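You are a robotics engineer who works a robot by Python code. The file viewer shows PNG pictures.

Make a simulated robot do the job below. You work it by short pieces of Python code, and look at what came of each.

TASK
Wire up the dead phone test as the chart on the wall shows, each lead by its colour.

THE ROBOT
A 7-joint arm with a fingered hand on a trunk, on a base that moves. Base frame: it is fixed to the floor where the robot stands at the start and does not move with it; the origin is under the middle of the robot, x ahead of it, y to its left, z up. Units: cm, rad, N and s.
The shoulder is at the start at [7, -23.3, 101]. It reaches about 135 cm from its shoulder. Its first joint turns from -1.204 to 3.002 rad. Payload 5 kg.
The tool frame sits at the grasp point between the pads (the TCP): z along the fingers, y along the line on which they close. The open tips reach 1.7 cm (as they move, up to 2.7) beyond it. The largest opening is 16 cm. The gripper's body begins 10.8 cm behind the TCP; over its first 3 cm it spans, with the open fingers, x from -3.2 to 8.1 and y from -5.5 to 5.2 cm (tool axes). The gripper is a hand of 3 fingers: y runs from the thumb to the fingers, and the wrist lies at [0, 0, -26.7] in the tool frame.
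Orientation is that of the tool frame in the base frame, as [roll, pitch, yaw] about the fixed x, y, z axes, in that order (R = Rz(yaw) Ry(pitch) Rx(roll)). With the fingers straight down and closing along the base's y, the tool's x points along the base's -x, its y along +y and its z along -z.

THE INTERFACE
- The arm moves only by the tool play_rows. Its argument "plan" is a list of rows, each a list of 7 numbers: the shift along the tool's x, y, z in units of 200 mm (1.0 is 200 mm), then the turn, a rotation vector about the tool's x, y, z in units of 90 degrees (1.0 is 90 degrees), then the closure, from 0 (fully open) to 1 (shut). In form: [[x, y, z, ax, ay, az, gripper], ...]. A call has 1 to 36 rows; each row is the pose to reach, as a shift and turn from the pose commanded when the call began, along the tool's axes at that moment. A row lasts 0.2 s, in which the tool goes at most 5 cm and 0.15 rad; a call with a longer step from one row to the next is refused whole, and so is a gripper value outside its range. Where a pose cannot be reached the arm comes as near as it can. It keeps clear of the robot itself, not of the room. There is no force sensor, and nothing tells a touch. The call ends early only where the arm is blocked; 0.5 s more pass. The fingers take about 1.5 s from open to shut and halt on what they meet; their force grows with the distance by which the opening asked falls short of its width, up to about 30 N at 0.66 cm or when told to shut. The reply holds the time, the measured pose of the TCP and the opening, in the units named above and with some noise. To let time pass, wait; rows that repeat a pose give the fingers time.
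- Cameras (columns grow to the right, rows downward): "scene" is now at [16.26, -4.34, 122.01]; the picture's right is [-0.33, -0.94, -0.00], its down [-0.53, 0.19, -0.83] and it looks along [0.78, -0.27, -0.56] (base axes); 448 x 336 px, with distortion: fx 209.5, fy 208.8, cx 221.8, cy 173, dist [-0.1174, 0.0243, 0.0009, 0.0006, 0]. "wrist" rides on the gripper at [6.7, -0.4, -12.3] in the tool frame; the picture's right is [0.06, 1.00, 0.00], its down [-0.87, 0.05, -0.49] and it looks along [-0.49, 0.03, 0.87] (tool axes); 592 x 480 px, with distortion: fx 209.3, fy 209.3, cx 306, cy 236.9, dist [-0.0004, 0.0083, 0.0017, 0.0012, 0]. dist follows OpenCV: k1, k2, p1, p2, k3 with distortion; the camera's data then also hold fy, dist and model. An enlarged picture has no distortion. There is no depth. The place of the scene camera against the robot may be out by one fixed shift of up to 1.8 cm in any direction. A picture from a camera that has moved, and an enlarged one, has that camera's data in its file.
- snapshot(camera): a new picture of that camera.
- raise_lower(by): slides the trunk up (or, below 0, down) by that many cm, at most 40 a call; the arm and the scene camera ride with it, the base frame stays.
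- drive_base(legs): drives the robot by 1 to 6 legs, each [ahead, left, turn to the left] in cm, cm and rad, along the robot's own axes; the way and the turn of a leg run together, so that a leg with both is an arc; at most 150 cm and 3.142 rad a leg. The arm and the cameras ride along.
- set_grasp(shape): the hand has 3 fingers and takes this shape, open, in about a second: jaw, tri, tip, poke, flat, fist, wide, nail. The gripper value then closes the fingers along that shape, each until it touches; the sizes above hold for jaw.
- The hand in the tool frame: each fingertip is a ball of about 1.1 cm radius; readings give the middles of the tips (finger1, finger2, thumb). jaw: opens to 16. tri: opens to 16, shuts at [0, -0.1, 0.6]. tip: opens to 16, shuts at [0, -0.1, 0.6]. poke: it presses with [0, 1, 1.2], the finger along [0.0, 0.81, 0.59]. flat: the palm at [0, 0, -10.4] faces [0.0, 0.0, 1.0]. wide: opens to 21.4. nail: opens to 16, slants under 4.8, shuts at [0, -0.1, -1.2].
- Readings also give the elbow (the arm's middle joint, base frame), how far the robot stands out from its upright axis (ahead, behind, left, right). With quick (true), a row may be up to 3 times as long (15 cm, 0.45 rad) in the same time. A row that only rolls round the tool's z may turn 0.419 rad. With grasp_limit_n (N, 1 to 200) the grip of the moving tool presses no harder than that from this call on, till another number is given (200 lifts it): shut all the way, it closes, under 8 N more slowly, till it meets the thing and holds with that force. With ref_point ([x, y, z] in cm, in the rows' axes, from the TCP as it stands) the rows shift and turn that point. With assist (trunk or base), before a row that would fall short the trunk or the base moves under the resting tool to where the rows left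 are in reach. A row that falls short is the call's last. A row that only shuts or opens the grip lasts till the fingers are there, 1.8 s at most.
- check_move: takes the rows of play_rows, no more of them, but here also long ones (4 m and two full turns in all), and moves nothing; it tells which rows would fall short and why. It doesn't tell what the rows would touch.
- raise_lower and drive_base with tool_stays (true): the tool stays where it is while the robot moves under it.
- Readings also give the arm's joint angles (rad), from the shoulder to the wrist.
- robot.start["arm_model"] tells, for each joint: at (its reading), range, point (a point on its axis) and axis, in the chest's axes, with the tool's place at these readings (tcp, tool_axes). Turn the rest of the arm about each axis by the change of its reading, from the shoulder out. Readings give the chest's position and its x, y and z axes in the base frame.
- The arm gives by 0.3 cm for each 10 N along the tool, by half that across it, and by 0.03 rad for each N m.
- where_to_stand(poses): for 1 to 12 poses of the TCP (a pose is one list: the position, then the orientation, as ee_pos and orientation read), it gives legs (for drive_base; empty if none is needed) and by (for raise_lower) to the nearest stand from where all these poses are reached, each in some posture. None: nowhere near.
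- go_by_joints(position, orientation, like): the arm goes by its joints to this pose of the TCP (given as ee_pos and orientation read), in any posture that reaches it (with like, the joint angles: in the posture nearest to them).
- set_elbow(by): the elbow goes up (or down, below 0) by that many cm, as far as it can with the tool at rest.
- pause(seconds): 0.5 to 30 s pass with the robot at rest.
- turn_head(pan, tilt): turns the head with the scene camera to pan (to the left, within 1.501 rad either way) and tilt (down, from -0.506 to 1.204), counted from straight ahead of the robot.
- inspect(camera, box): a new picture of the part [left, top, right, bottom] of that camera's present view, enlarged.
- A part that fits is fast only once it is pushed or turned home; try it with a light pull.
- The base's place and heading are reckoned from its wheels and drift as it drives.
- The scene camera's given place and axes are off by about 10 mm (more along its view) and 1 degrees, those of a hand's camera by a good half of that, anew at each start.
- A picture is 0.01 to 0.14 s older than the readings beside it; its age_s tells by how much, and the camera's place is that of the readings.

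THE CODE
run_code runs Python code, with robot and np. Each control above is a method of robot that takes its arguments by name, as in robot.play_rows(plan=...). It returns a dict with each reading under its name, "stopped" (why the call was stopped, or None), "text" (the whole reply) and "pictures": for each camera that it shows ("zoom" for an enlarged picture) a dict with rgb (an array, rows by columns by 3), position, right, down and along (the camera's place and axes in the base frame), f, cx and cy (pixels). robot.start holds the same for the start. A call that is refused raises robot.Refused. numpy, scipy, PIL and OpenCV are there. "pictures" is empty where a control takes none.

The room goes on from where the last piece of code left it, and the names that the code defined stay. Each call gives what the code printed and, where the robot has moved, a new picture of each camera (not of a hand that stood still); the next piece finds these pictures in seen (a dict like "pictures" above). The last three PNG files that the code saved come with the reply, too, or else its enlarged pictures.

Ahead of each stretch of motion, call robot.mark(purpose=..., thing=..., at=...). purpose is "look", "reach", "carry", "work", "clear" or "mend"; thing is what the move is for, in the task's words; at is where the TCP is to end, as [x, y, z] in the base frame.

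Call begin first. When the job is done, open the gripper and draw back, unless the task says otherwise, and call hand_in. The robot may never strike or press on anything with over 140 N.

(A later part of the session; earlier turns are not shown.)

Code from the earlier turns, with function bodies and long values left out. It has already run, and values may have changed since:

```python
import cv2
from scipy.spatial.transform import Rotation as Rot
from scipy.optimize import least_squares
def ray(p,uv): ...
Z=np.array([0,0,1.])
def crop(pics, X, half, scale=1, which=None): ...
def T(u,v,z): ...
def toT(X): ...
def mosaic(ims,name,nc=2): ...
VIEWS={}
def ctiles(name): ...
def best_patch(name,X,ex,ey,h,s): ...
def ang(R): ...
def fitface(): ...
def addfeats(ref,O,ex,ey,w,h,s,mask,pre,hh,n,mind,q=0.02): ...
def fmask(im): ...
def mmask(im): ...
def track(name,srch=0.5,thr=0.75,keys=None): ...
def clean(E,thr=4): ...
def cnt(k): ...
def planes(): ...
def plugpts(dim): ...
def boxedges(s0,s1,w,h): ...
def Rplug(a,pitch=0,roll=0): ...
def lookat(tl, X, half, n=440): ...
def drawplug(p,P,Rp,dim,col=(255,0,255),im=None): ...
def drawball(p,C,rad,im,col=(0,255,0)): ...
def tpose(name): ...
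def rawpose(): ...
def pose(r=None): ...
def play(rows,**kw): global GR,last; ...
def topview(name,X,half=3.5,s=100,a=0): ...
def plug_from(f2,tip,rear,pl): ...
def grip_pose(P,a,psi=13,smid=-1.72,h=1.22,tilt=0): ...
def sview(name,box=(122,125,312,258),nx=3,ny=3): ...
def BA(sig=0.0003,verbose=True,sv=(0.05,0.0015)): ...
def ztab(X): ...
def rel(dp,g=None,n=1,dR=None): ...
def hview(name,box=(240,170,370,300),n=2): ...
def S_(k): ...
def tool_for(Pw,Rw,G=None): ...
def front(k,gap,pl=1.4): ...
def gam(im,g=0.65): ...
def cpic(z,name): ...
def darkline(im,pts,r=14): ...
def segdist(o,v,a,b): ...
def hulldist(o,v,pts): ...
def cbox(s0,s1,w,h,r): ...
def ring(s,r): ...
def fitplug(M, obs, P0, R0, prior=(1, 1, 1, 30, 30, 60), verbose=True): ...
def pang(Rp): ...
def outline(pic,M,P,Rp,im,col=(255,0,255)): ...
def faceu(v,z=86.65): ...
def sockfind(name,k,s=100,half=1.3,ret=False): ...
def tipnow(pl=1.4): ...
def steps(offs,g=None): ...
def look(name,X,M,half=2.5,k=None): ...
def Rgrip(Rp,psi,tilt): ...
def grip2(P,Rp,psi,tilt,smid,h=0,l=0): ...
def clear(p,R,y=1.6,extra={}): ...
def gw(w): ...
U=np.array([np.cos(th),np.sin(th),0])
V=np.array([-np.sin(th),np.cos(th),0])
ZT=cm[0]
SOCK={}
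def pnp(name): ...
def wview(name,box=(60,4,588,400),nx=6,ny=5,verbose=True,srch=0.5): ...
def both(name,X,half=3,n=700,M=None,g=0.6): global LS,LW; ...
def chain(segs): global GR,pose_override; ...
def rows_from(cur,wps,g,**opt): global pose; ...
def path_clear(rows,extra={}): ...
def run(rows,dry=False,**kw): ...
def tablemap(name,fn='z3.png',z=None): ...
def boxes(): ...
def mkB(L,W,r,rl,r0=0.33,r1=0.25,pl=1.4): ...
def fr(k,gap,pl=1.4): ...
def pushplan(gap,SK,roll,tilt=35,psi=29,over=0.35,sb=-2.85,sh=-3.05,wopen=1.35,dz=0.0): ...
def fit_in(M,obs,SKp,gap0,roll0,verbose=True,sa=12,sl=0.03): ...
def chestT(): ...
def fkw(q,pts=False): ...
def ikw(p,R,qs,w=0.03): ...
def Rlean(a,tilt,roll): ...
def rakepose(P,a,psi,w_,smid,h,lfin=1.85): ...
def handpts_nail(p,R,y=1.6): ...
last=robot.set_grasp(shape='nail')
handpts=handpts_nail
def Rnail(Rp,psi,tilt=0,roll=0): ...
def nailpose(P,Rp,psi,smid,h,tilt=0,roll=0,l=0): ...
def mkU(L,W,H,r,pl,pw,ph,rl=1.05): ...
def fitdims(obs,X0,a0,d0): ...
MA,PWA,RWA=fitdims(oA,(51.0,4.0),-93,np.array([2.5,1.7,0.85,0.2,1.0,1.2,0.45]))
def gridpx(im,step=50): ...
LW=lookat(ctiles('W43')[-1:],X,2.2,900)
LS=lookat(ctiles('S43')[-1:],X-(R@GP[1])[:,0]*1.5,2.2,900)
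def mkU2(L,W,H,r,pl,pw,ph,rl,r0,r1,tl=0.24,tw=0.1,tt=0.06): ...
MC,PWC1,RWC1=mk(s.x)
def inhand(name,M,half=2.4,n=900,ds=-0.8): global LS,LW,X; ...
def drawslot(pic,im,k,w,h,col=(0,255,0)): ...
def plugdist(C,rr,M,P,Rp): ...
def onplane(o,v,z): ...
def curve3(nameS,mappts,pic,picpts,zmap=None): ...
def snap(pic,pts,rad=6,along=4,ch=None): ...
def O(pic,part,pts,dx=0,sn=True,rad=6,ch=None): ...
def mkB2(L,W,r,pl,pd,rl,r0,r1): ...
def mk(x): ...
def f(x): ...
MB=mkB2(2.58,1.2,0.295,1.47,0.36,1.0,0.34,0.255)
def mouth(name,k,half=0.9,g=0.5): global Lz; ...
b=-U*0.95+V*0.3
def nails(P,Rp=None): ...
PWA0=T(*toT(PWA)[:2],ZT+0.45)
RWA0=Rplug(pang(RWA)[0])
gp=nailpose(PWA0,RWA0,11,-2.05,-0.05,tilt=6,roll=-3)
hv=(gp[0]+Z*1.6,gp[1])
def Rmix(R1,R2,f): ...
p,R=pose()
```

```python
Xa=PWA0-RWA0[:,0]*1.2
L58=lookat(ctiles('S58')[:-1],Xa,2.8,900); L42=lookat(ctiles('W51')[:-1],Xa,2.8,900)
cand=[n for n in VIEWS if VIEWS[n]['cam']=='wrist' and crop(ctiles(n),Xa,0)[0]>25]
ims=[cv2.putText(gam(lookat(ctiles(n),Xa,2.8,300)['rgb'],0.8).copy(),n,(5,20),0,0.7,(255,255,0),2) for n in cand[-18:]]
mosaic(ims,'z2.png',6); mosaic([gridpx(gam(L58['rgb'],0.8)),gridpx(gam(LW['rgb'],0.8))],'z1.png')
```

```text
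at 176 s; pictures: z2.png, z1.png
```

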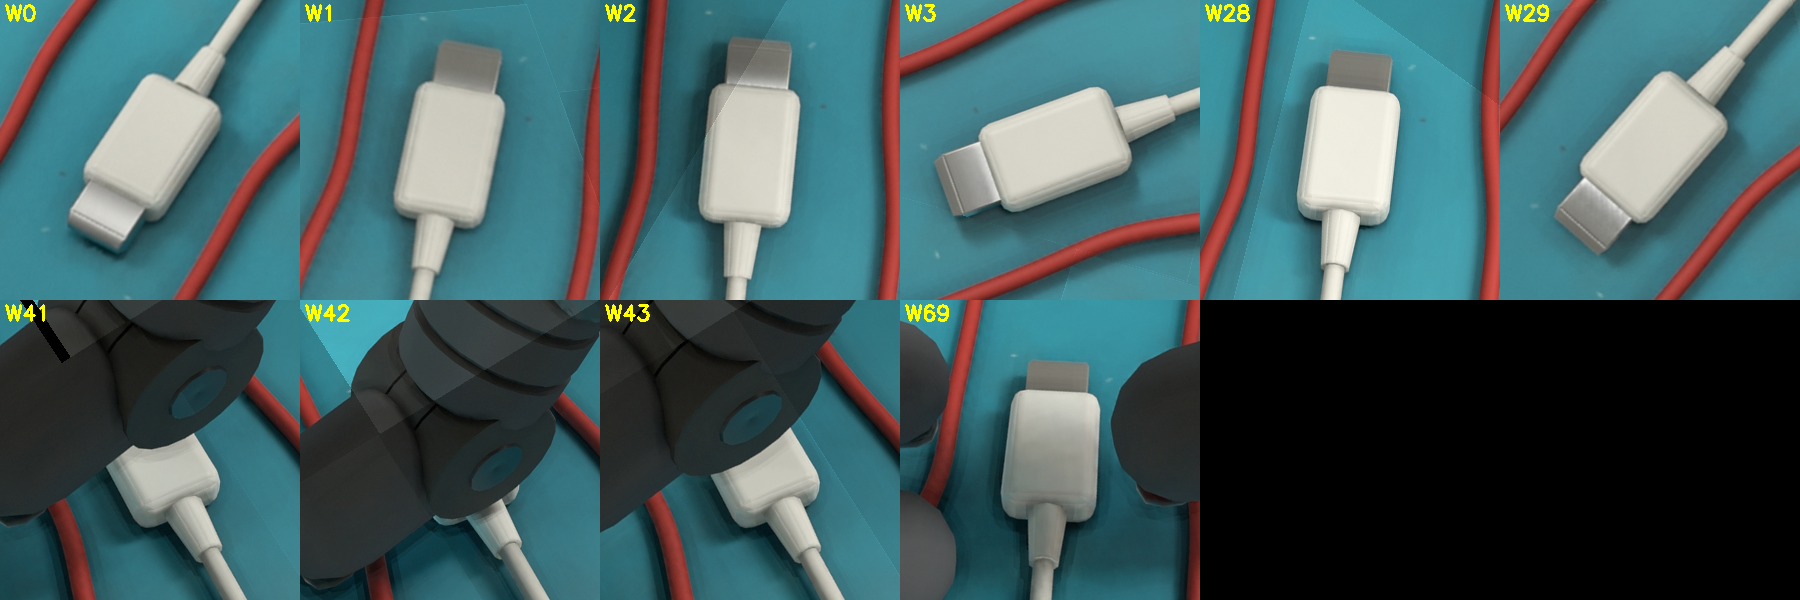

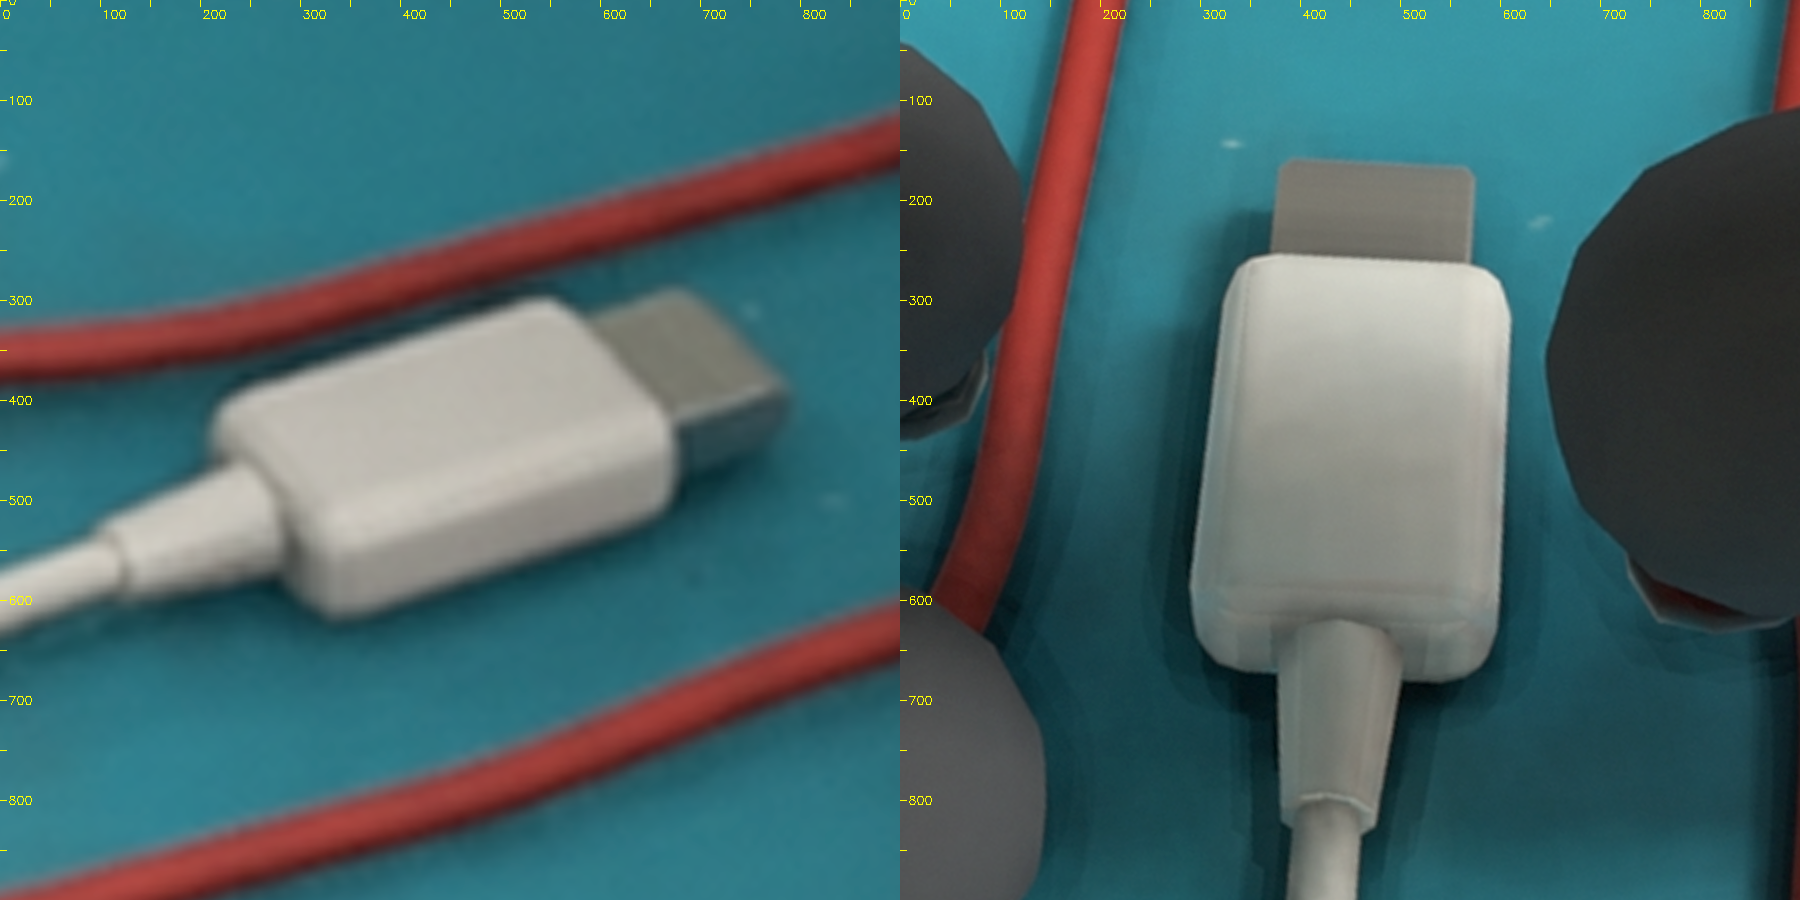

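```python
obs=[O(LW,'body',[(1290,255),(1360,258),(1440,263),(1495,275),(1510,340),(1506,440),(1502,540),(1497,630),(1483,668),(1440,681),(1250,673),(1205,655),(1191,590),(1203,490),(1213,390),(1223,305),(1238,268)],900),
 O(LW,'pin',[(1310,160),(1380,163),(1445,166),(1473,200),(1471,240),(1277,195),(1273,235),(1284,165)],900),
 O(LW,'rel',[(1278,700),(1280,750),(1281,800),(1397,710),(1388,760),(1380,805)],900),O(LW,'end',[(1315,793),(1345,796)],900,sn=False),
 O(L58,'body',[(260,390),(360,355),(460,321),(535,298),(677,470),(660,518),(570,548),(470,581),(370,614),(325,614),(210,430)],rad=8),
 O(L58,'pin',[(620,307),(720,320),(760,362)],rad=8),O(L58,'rel',[(130,511),(190,482),(160,595),(240,587)],rad=8)]
rs=[(ray(pic,q),part) for pic,part,pts in obs for q in pts]
d0=np.array([2.6,1.7,.9,.32,.9,1.2,.45,1.0,.36,.26])
def mk(x):
    M=mkU2(*x[6:],tl=0.2,tw=0.12,tt=0.25); P=T(x[0],x[1],ZT+x[8]/2+x[3]); return M,P,Rplug(x[2],x[4],x[5])
def f(x):
    M,P,Rp=mk(x); return np.r_[[(hulldist(o,v,M[part][0]@Rp.T+P)-M[part][1])/0.01 for (o,v),part in rs],(x[6:]-d0)/0.04,x[3]/0.02,x[4]/0.5,x[5]/0.5]
s=least_squares(f,[51.14,4.46,-91,0,0,0,*d0],loss='soft_l1'); print(s.x.round(3),(s.fun[:-13]).round(0))
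MA,P,Rp=mk(s.x); PWA0=T(*toT(P)[:2],ZT+0.45); RWA0=Rplug(pang(Rp)[0])
gp=nailpose(PWA0,RWA0,11,-2.03,-0.05,tilt=6,roll=-3,l=-0.2)
print([(RWA0.T@(gp[0]+gp[1]@np.array(t)-PWA0)).round(2) for t in last['fingertips']])
r=run(chain([([gp],None,dict(vmax=0.7))]))
both('70',PWA0-RWA0[:,0]*1.6,3.2,900); mosaic([gridpx(outline(l,MA,PWA0,RWA0,gam(l['rgb'],0.8))) for l in (LW,LS)],'z1.png'); nails(PWA0,RWA0)
```

```text
[ 51.152   4.433 -91.005   0.      0.227   0.108   2.6     1.713   0.914   0.314   0.874   1.208   0.477   0.997   0.365   0.26 ] [-0. -0. -0.  0. -0. -0. -0. -0. -0.  1.  1. -0. -0.  0.  0. -0.  0.  0.  0.  0.  0.  0. -0. -0.  0. -1. -1. -0. -1. -0. -0.  0. -0. -0.  1. -1.  1.  4. -1.
  0.  2. -1. -1. -1.  0. -0. -0.  1.  1.  2.  1.]
[array([-4.69,  1.79,  0.46]), array([-1.86,  2.43,  0.87]), array([-2.49, -2.57,  1.16])]
5 rows; every row is in reach {'mat': -0.04}
t 177.8 TCP [50.907  7.27  82.15 ] a,tilt,roll [-79.916   5.298  -4.085] w 2.5 stop None
  tips [[1.46, 2.27, -1.2], [-1.52, 2.38, -1.23], [0.05, -2.42, -1.33]] q [-0.175, 2.19, 0.143, 2.279, -1.23, 0.424, 2.632] chest [1.71, 38.79, 101.85]
  by camera [50.826  7.308 82.29 ] [-79.98    5.296  -4.066]
W70 (20, np.float64(0.28)) corr [0.104 0.122 0.097] [ 0.34  -0.736 -0.159]
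rear ball [-4.73  1.75  0.59] nail front corner [-3.89  1.03 -0.24]
front ball [-1.84  2.44  0.88] nail front corner [-1.01  1.73  0.05]
thumb ball [-2.47 -2.56  1.18] nail front corner [-1.91 -1.72 -0.01]
at 178 s; pictures: scene, wrist, z1.png
```

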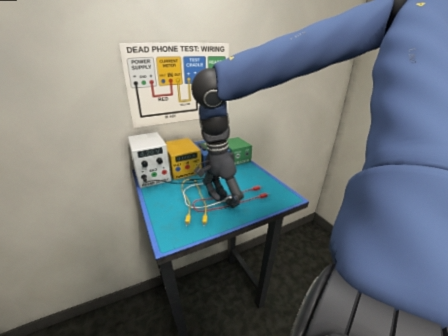

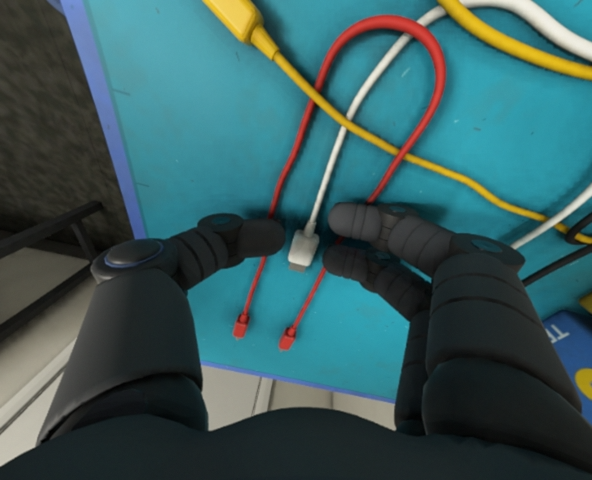

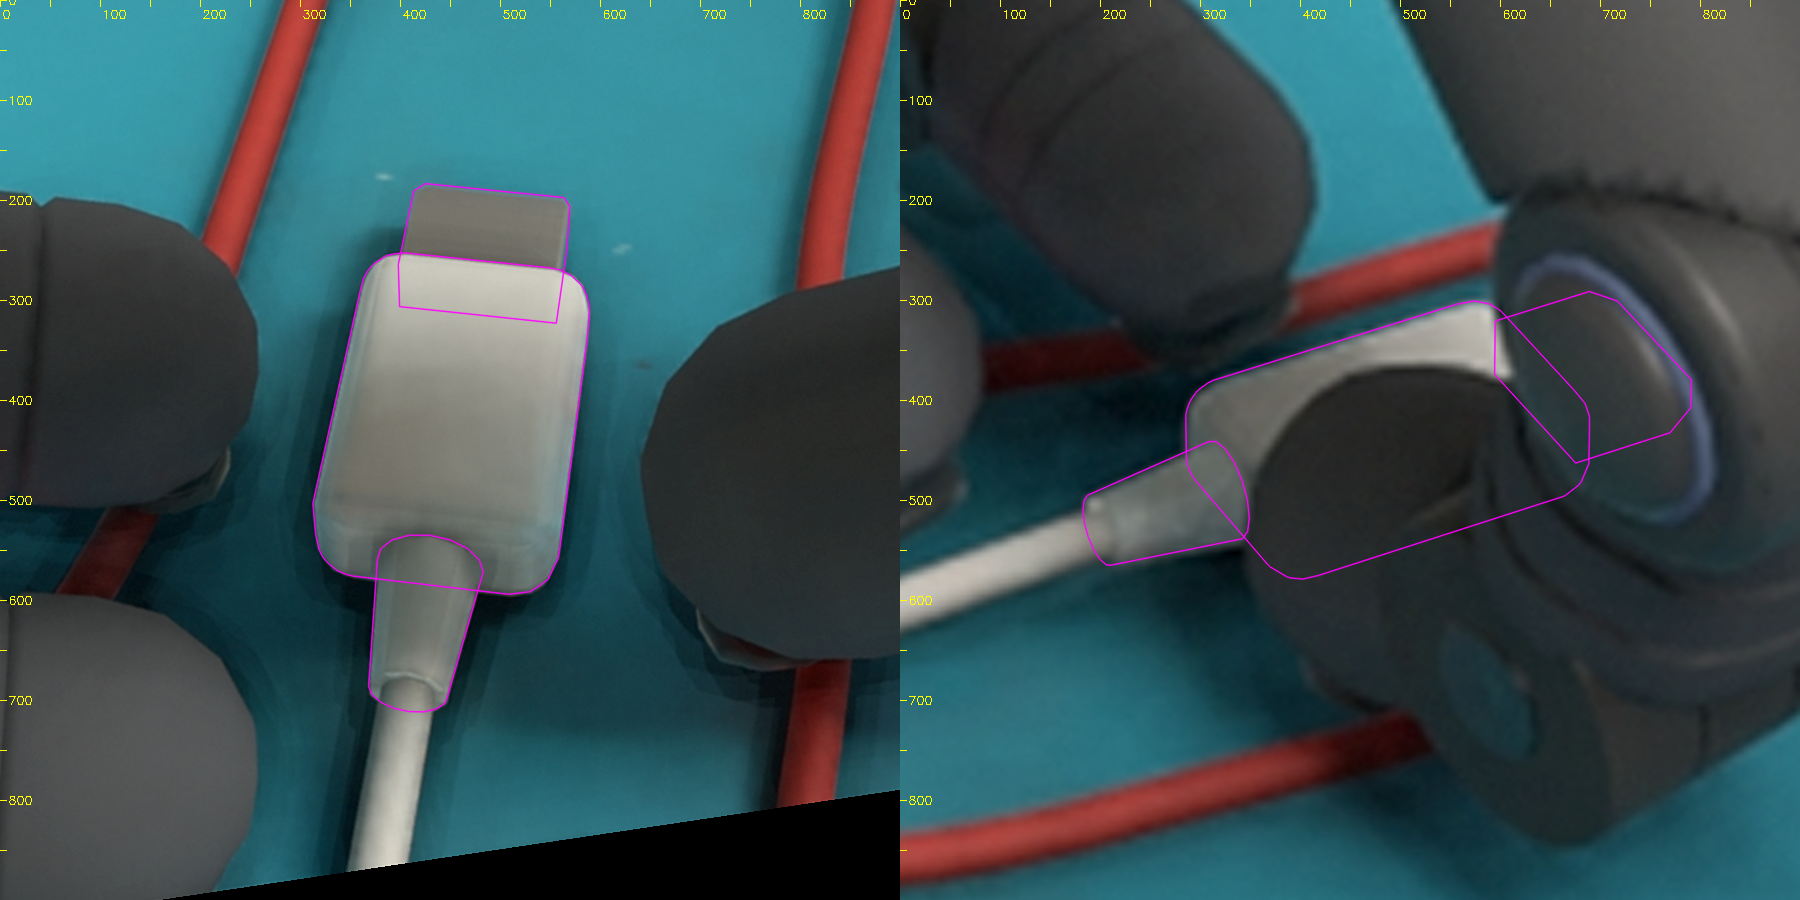

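```python
p,R=pose(); GP=(R.T@(PWA0-p),R.T@RWA0); pl=MA['pl']
r=play([[0,0,0,0,0,0,1.0]],grasp_limit_n=6)
robot.mark(purpose='carry',thing='white lead large plug',at=[float(x) for x in p+Z*2.2])
f_=RWA0[:,0]
r=play(steps([Z*0.2,Z*0.6,Z*1.3+f_*0.2,Z*2.2+f_*0.6]),grasp_limit_n=20)
inhand('71',MA,half=2.6,ds=-1.1)
```

```text
t 179.1 TCP [50.913  7.283 82.15 ] a,tilt,roll [-80.007   5.531  -4.254] w 0.63 stop None
  tips [[1.51, 0.75, -1.16], [-1.47, 1.52, -1.14], [0.01, -1.87, -1.27]] q [-0.176, 2.192, 0.145, 2.279, -1.23, 0.426, 2.632] chest [1.73, 38.74, 101.89]
  by camera [50.827  7.324 82.316] [-79.98    5.336  -4.126]
t 180.7 TCP [50.91   6.722 84.3  ] a,tilt,roll [-79.995   5.529  -4.14 ] w 0.26 stop None
  tips [[1.49, 0.61, -1.19], [-1.5, 1.54, -1.08], [0.05, -1.68, -1.28]] q [-0.122, 2.236, 0.101, 2.271, -1.208, 0.469, 2.611] chest [1.71, 38.76, 101.84]
  by camera [50.728  6.586 84.526] [-80.006   5.335  -4.135]
W71 (23, np.float64(0.32)) corr [ 0.195 -0.001  0.056] [ 0.748  0.522 -0.074]
at 181 s; pictures: scene, wrist, z1.png
```

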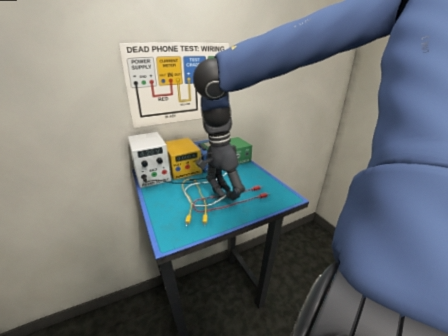

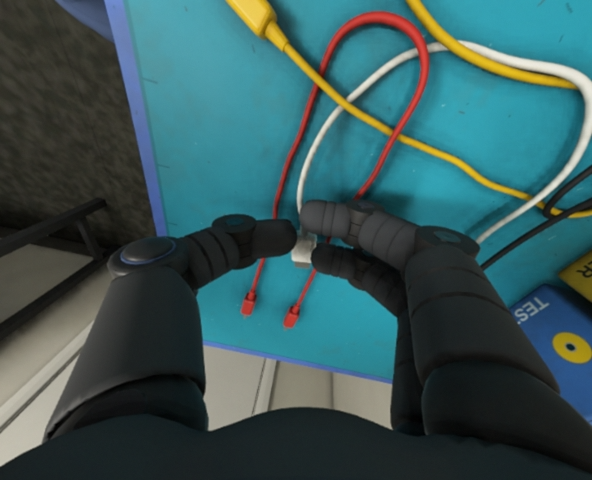

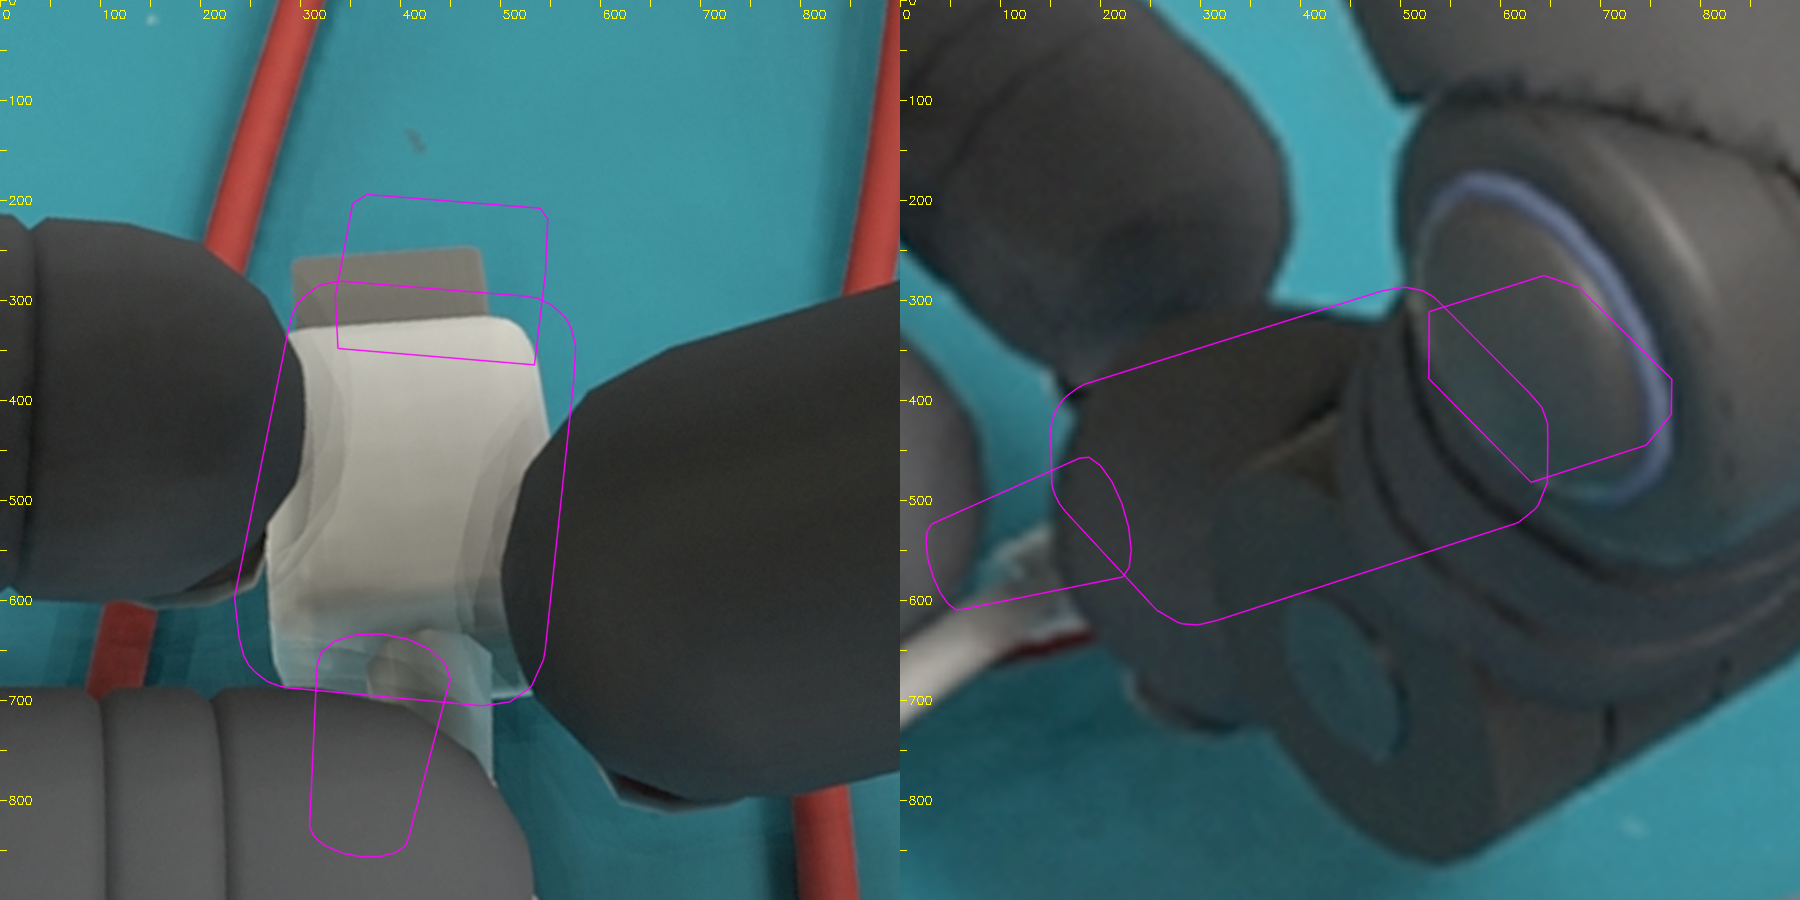

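```python
obs=[O(LW,'body',[(320,326),(400,321),(480,316),(520,325),(538,360),(546,410),(266,560),(269,610),(276,655),(283,680),(510,696)]),
 O(LW,'pin',[(325,255),(390,251),(455,247),(485,285),(294,295)]),
 O(LW,'rel',[(491,720),(492,760)]),
 O(LS,'rel',[(1030,532),(1005,548),(1030,636),(1060,629)],900,rad=7)]
p,R=pose()
P,Rp=fitplug(MA,obs,p+R@GP[0],R@GP[1],prior=(.5,.5,.5,20,15,25))
P_,Rp_=fitplug(MA,obs[:-1],p+R@GP[0],R@GP[1],prior=(.5,.5,.5,20,15,25))
nails(P,Rp)
mosaic([gridpx(outline(l,MA,P,Rp,gam(l['rgb'],0.7))) for l in (LW,LS)],'z1.png')
G_=(R.T@(P-p),R.T@Rp); wf=tool_for(SOCK['PHONE'],Rplug(0),G_); print(ang(wf[1]),clear(*wf,1.55),plugdist(*handpts(*wf,1.55),MC,SOCK['DATA'],Rplug(0)))
ims=[]
for n in ('W48','W49','W50','W62','W63','W65','W67','W68'):
    b=best_patch(n,SOCK['PHONE'],-V,-Z,1.3,120)
    if b is not None: ims.append(cv2.putText(gam(b,0.6).copy(),n,(5,15),0,0.5,(255,255,0),1)); print(n,[toT(x) if i==0 else round(x,2) for i,x in enumerate(sockfind(n,'PHONE'))])
mosaic(ims,'z2.png',4); print(toT(SOCK['PHONE']))
```

```text
res [-0.   -0.   -0.    0.   -0.   -0.   -0.01 -0.   -0.   -0.02 -0.    0.   -0.   -0.    0.    0.01 -0.01 -0.01  0.02  0.02  0.02  0.02]
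front [51.397  3.824 84.343] tip [51.551  2.969 84.244] a,pitch,roll [-79.731  -6.503  -0.376] sig [0.013 0.028 0.031] [0.306 0.509 1.558]
res [-0.   -0.   -0.    0.01 -0.    0.   -0.   -0.   -0.   -0.01  0.    0.   -0.   -0.    0.    0.01 -0.01 -0.  ]
front [51.401  3.779 84.294] tip [51.555  2.924 84.196] a,pitch,roll [-79.768  -6.406  -0.454] sig [0.024 0.073 0.084] [0.306 0.881 1.564]
rear ball [-4.51  0.72  0.61] nail front corner [-3.74 -0.14 -0.14]
front ball [-1.55  1.64  1.06] nail front corner [-0.78  0.78  0.3 ]
thumb ball [-3.15 -1.56  1.14] nail front corner [-2.31 -0.84  0.04]
[-0.719 11.814 -3.685] {'cradle': 0.41, 'board': 2.82, 'reader': 0.45, 'mat': 4.0} 0.35537497587393907
W48 [array([71.488, -9.476, 86.62 ]), np.float64(1.0), np.float64(96.64)]
W49 [array([71.488, -9.475, 86.622]), np.float64(1.0), np.float64(96.66)]
W50 [array([71.488, -9.459, 86.595]), np.float64(0.81), np.float64(94.12)]
W62 [array([71.488, -9.478, 86.622]), np.float64(0.79), np.float64(96.45)]
W63 [array([71.488, -9.475, 86.622]), np.float64(1.0), np.float64(96.61)]
W65 [array([71.488, -9.475, 86.623]), np.float64(1.0), np.float64(96.61)]
W67 [array([71.488, -9.475, 86.621]), np.float64(1.0), np.float64(96.64)]
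W68 [array([71.488, -9.473, 86.623]), np.float64(1.0), np.float64(96.62)]
[71.488 -9.477 86.614]
at 181 s; pictures: z1.png, z2.png
```

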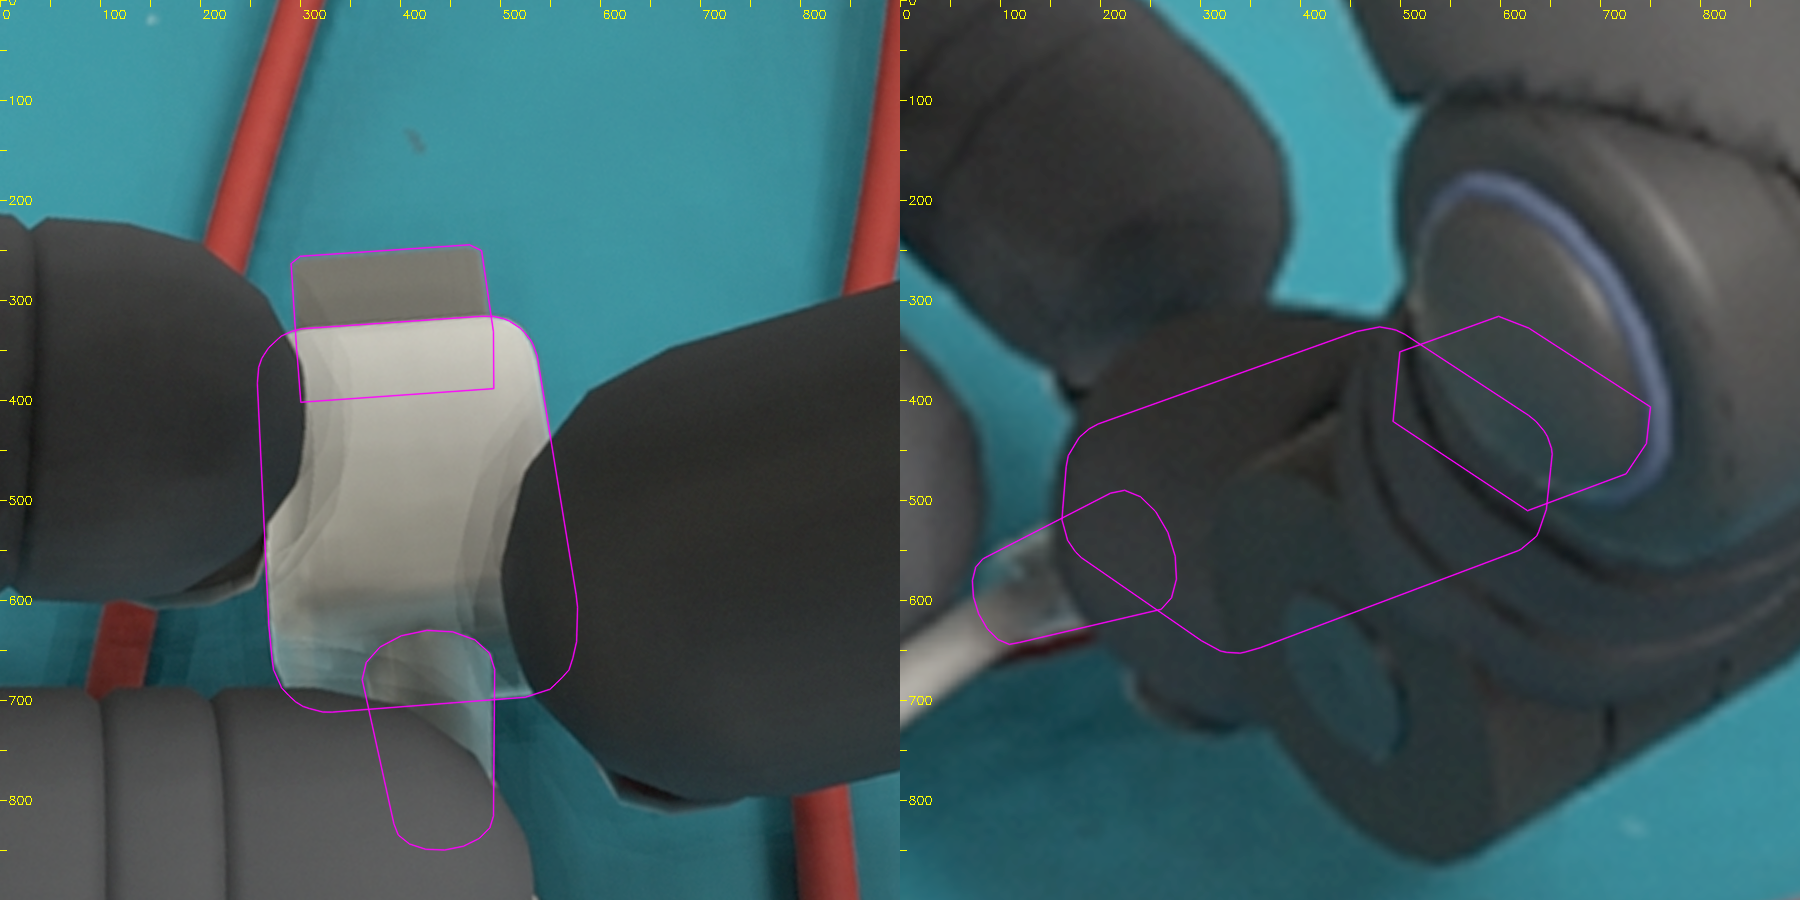

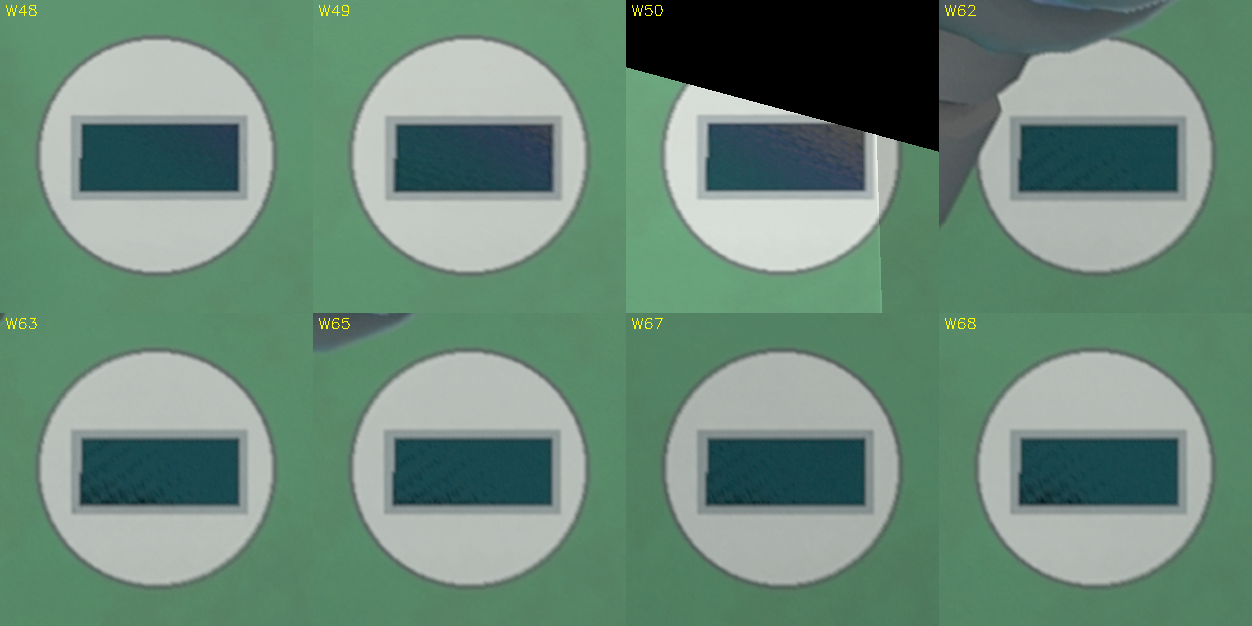

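```python
GP=G_
w1=tool_for(T(53.5,-1.5,85.3),Rplug(-62,-5,0)); w2=tool_for(T(59.5,-6.8,86.2),Rplug(-35,-2,0)); w3=tool_for(T(65.5,-9.0,86.6),Rplug(-12,0,0))
robot.mark(purpose='carry',thing='white lead large plug',at=[float(x) for x in tool_for(fr('PHONE',0.6,pl),Rplug(0))[0]])
r=run(chain([([w1,w2,w3],None,dict(vmax=2.0,wmax=0.1))]))
inhand('72',MA,half=2.6,ds=-1.1); tablemap('S72')
```

```text
14 rows; every row is in reach {'mat': 2.36}
t 184.2 TCP [62.796 -8.455 86.46 ] a,tilt,roll [-12.988  11.859  -3.959] w 0.05 stop None
  tips [[1.5, 0.5, -1.02], [-1.51, 1.52, -1.02], [-0.07, -1.73, -1.18]] q [0.077, 2.227, -0.246, 2.053, -1.079, 0.284, 1.11] chest [1.61, 38.67, 101.92]
  by camera [62.73  -8.403 86.366] [-13.19   11.757  -3.844]
W72 (32, np.float64(0.23)) corr [-0.045  0.046 -0.03 ] [ 1.206  0.694 -1.493]
at 184 s; pictures: scene, wrist, z1.png, z3.png
```

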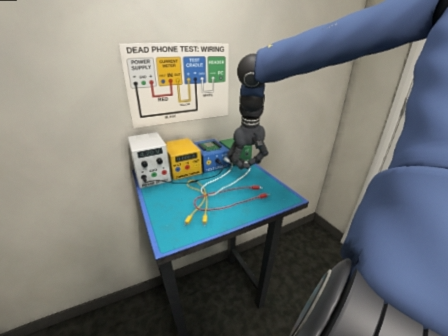

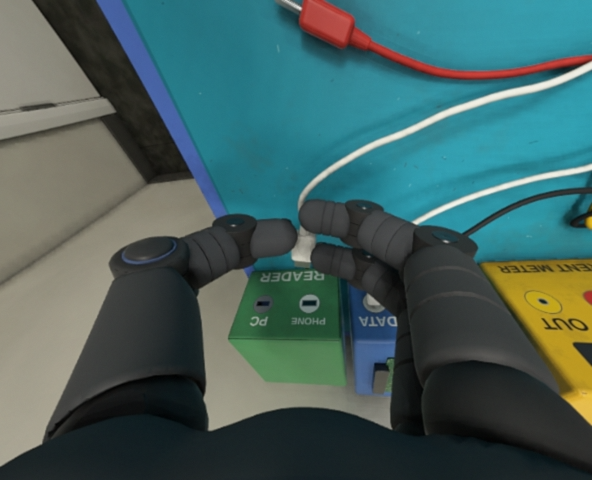

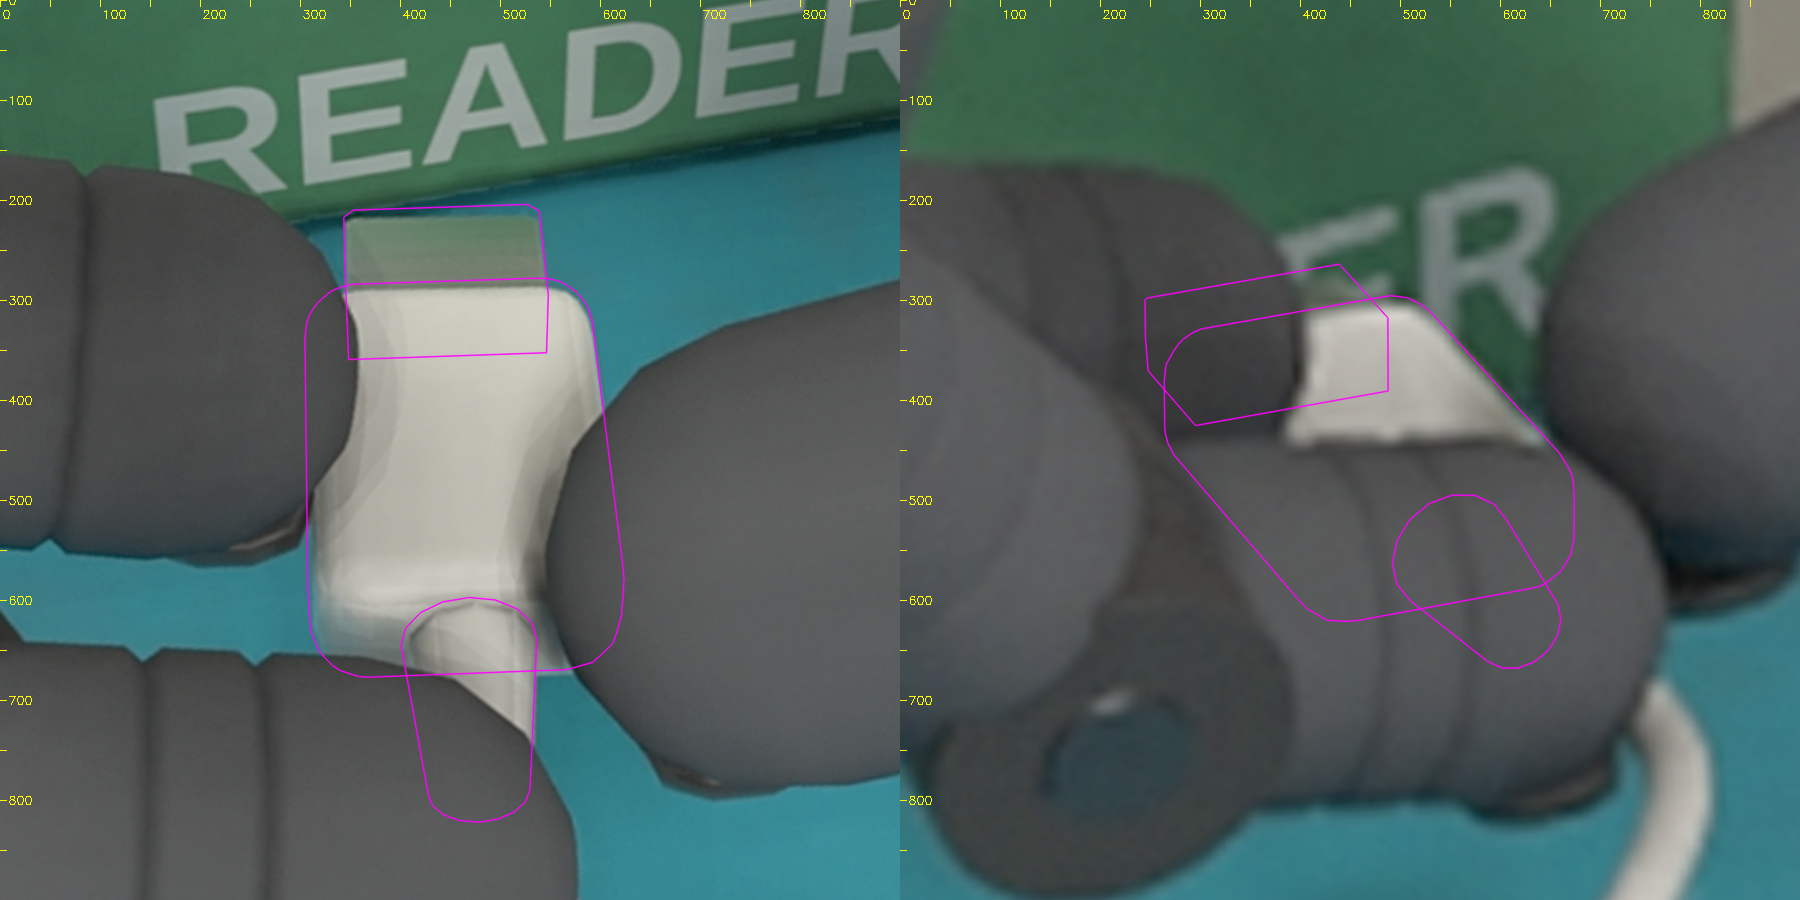

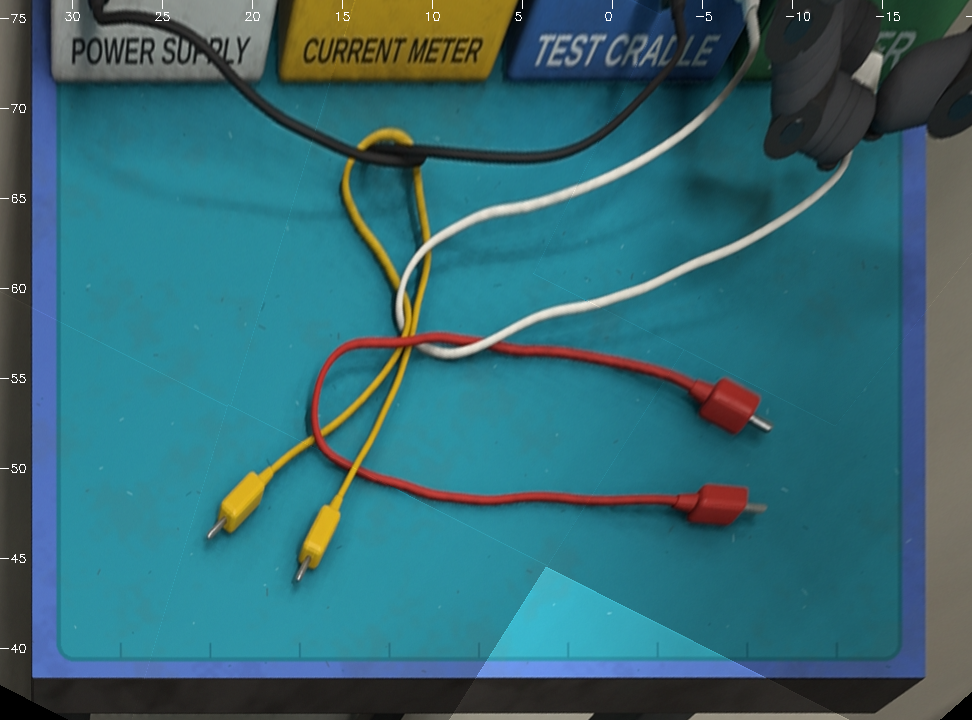

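```python
obs=[O(LW,'body',[(380,290),(450,288),(520,287),(572,294),(592,340),(599,385),(313,530),(315,580),(319,630),(555,672)]),
 O(LW,'pin',[(380,218),(440,217),(505,216),(543,250),(345,250)]),
 O(LW,'rel',[(535,690),(532,720)]),
 O(LS,'body',[(1450,340),(1490,385),(1520,420),(1390,302)],900,rad=7)]
p,R=pose()
P,Rp=fitplug(MA,obs,p+R@GP[0],R@GP[1],prior=(.3,.3,.3,5,5,8)); GP=(R.T@(P-p),R.T@Rp); nails(P,Rp)
w2=tool_for(fr('PHONE',2.2,pl),Rplug(-3)); w3=tool_for(fr('PHONE',0.5,pl),Rplug(0))
r=run(chain([([w2,w3],None,dict(vmax=1.4,wmax=0.08))]))
inhand('73',MA,half=2.6,ds=-0.6); print('tip',toT(tipnow(pl)),pang(pose()[1]@GP[1])); tablemap('S73')
```

```text
res [-0.   -0.   -0.   -0.   -0.01 -0.01 -0.03 -0.01 -0.01 -0.    0.    0.    0.   -0.01  0.   -0.02 -0.01  0.01  0.01  0.   -0.01]
front [65.455 -9.073 86.563] tip [66.31  -9.256 86.547] a,pitch,roll [-12.039  -1.016   1.188] sig [0.02  0.02  0.023] [0.318 0.599 1.522]
rear ball [-4.47  0.64  0.42] nail front corner [-3.7  -0.24 -0.31]
front ball [-1.52  1.66  0.99] nail front corner [-0.74  0.77  0.26]
thumb ball [-3.02 -1.57  1.11] nail front corner [-2.16 -0.88  0.01]
6 rows; every row is in reach {'mat': 3.96, 'cradle': 1.76, 'reader': 1.81}
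t 185.9 TCP [67.46  -9.298 86.38 ] a,tilt,roll [-1.038 13.045 -4.947] w 0.05 stop None
  tips [[1.5, 0.5, -1.02], [-1.51, 1.52, -1.02], [-0.07, -1.73, -1.18]] q [0.019, 2.218, -0.23, 1.963, -1.025, 0.284, 0.857] chest [1.61, 38.65, 101.92]
  by camera [67.266 -9.359 86.406] [-1.032 12.917 -4.888]
W73 (22, np.float64(0.42)) corr [-0.016  0.056  0.033] [ 0.266  0.006 -0.037]
tip [70.999 -9.415 86.63 ] [0.114 0.16  0.15 ]
at 186 s; pictures: scene, wrist, z1.png, z3.png
```

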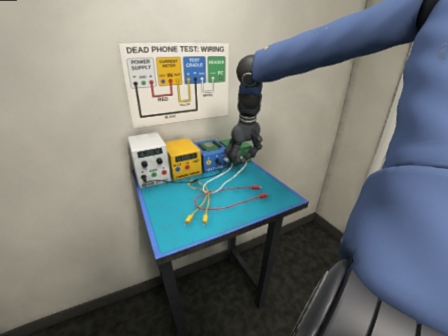

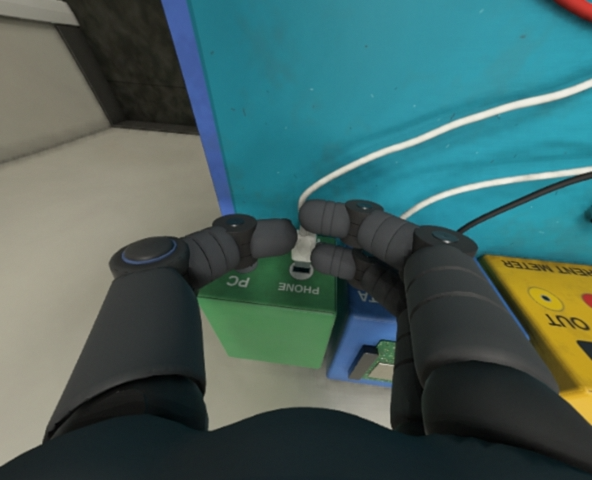

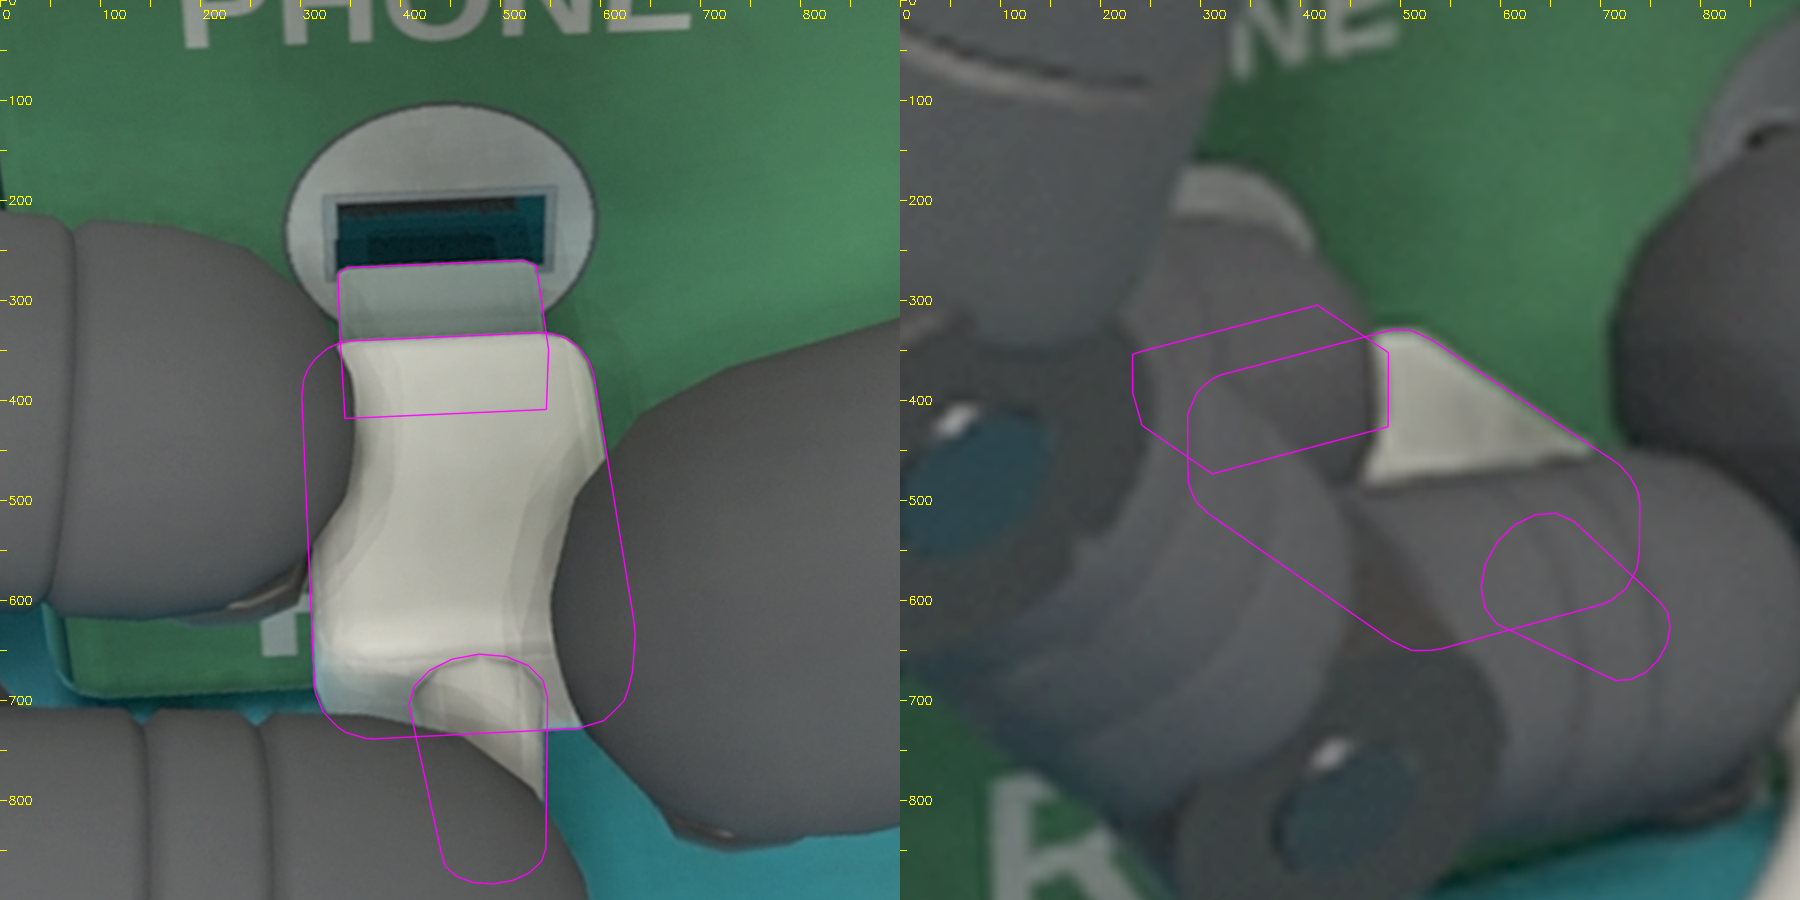

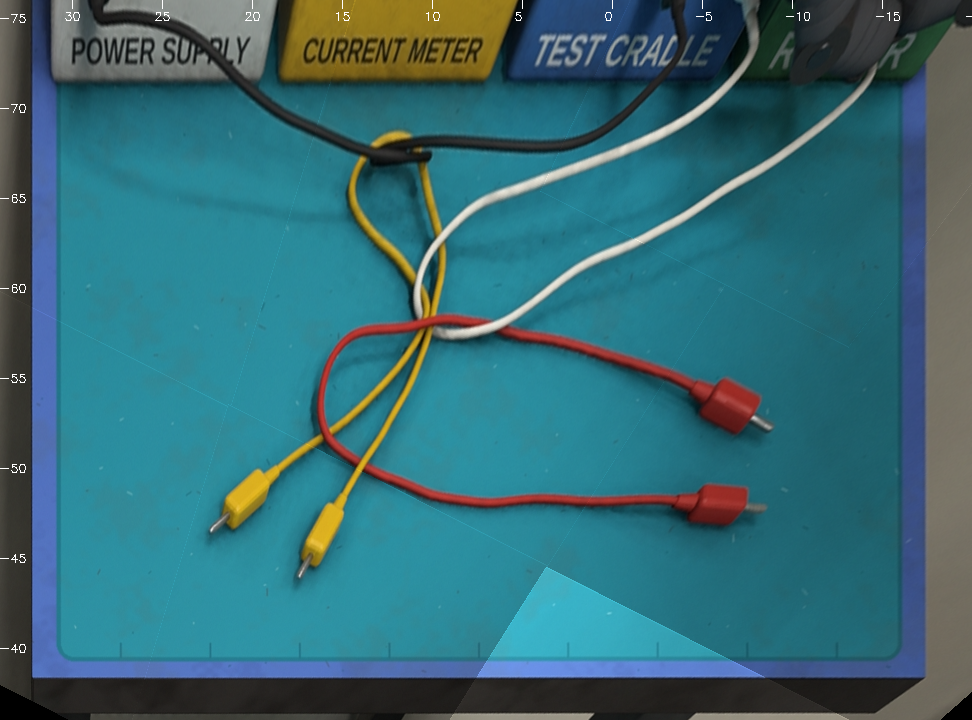

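```python
c=-V*0.06+Z*0.015
robot.mark(purpose='work',thing='white lead large plug',at=[float(x) for x in tool_for(SOCK['PHONE'],Rplug(0))[0]])
r=play(steps([c+U*0.28,c+U*0.55,c+U*0.85]))
inhand('74',MA,half=2.6,ds=-0.6); print('tip',toT(tipnow(pl)),pang(pose()[1]@GP[1])); mouth('74','PHONE',1.1,0.6)
```

```text
t 186.9 TCP [68.011 -9.412 86.36 ] a,tilt,roll [-1.143 12.93  -4.949] w 0.03 stop None
  tips [[1.5, 0.5, -1.02], [-1.51, 1.52, -1.02], [-0.07, -1.73, -1.18]] q [0.002, 2.218, -0.22, 1.946, -1.023, 0.29, 0.852] chest [1.61, 38.68, 101.92]
  by camera [67.975 -9.474 86.548] [-1.055 12.867 -4.94 ]
W74 (17, np.float64(0.34)) corr [ 0.    -0.004  0.053] [0.633 0.251 0.138]
tip [71.673 -9.52  86.708] [0.086 0.087 0.115]
at 187 s; pictures: scene, wrist, z1.png, z2.png
```

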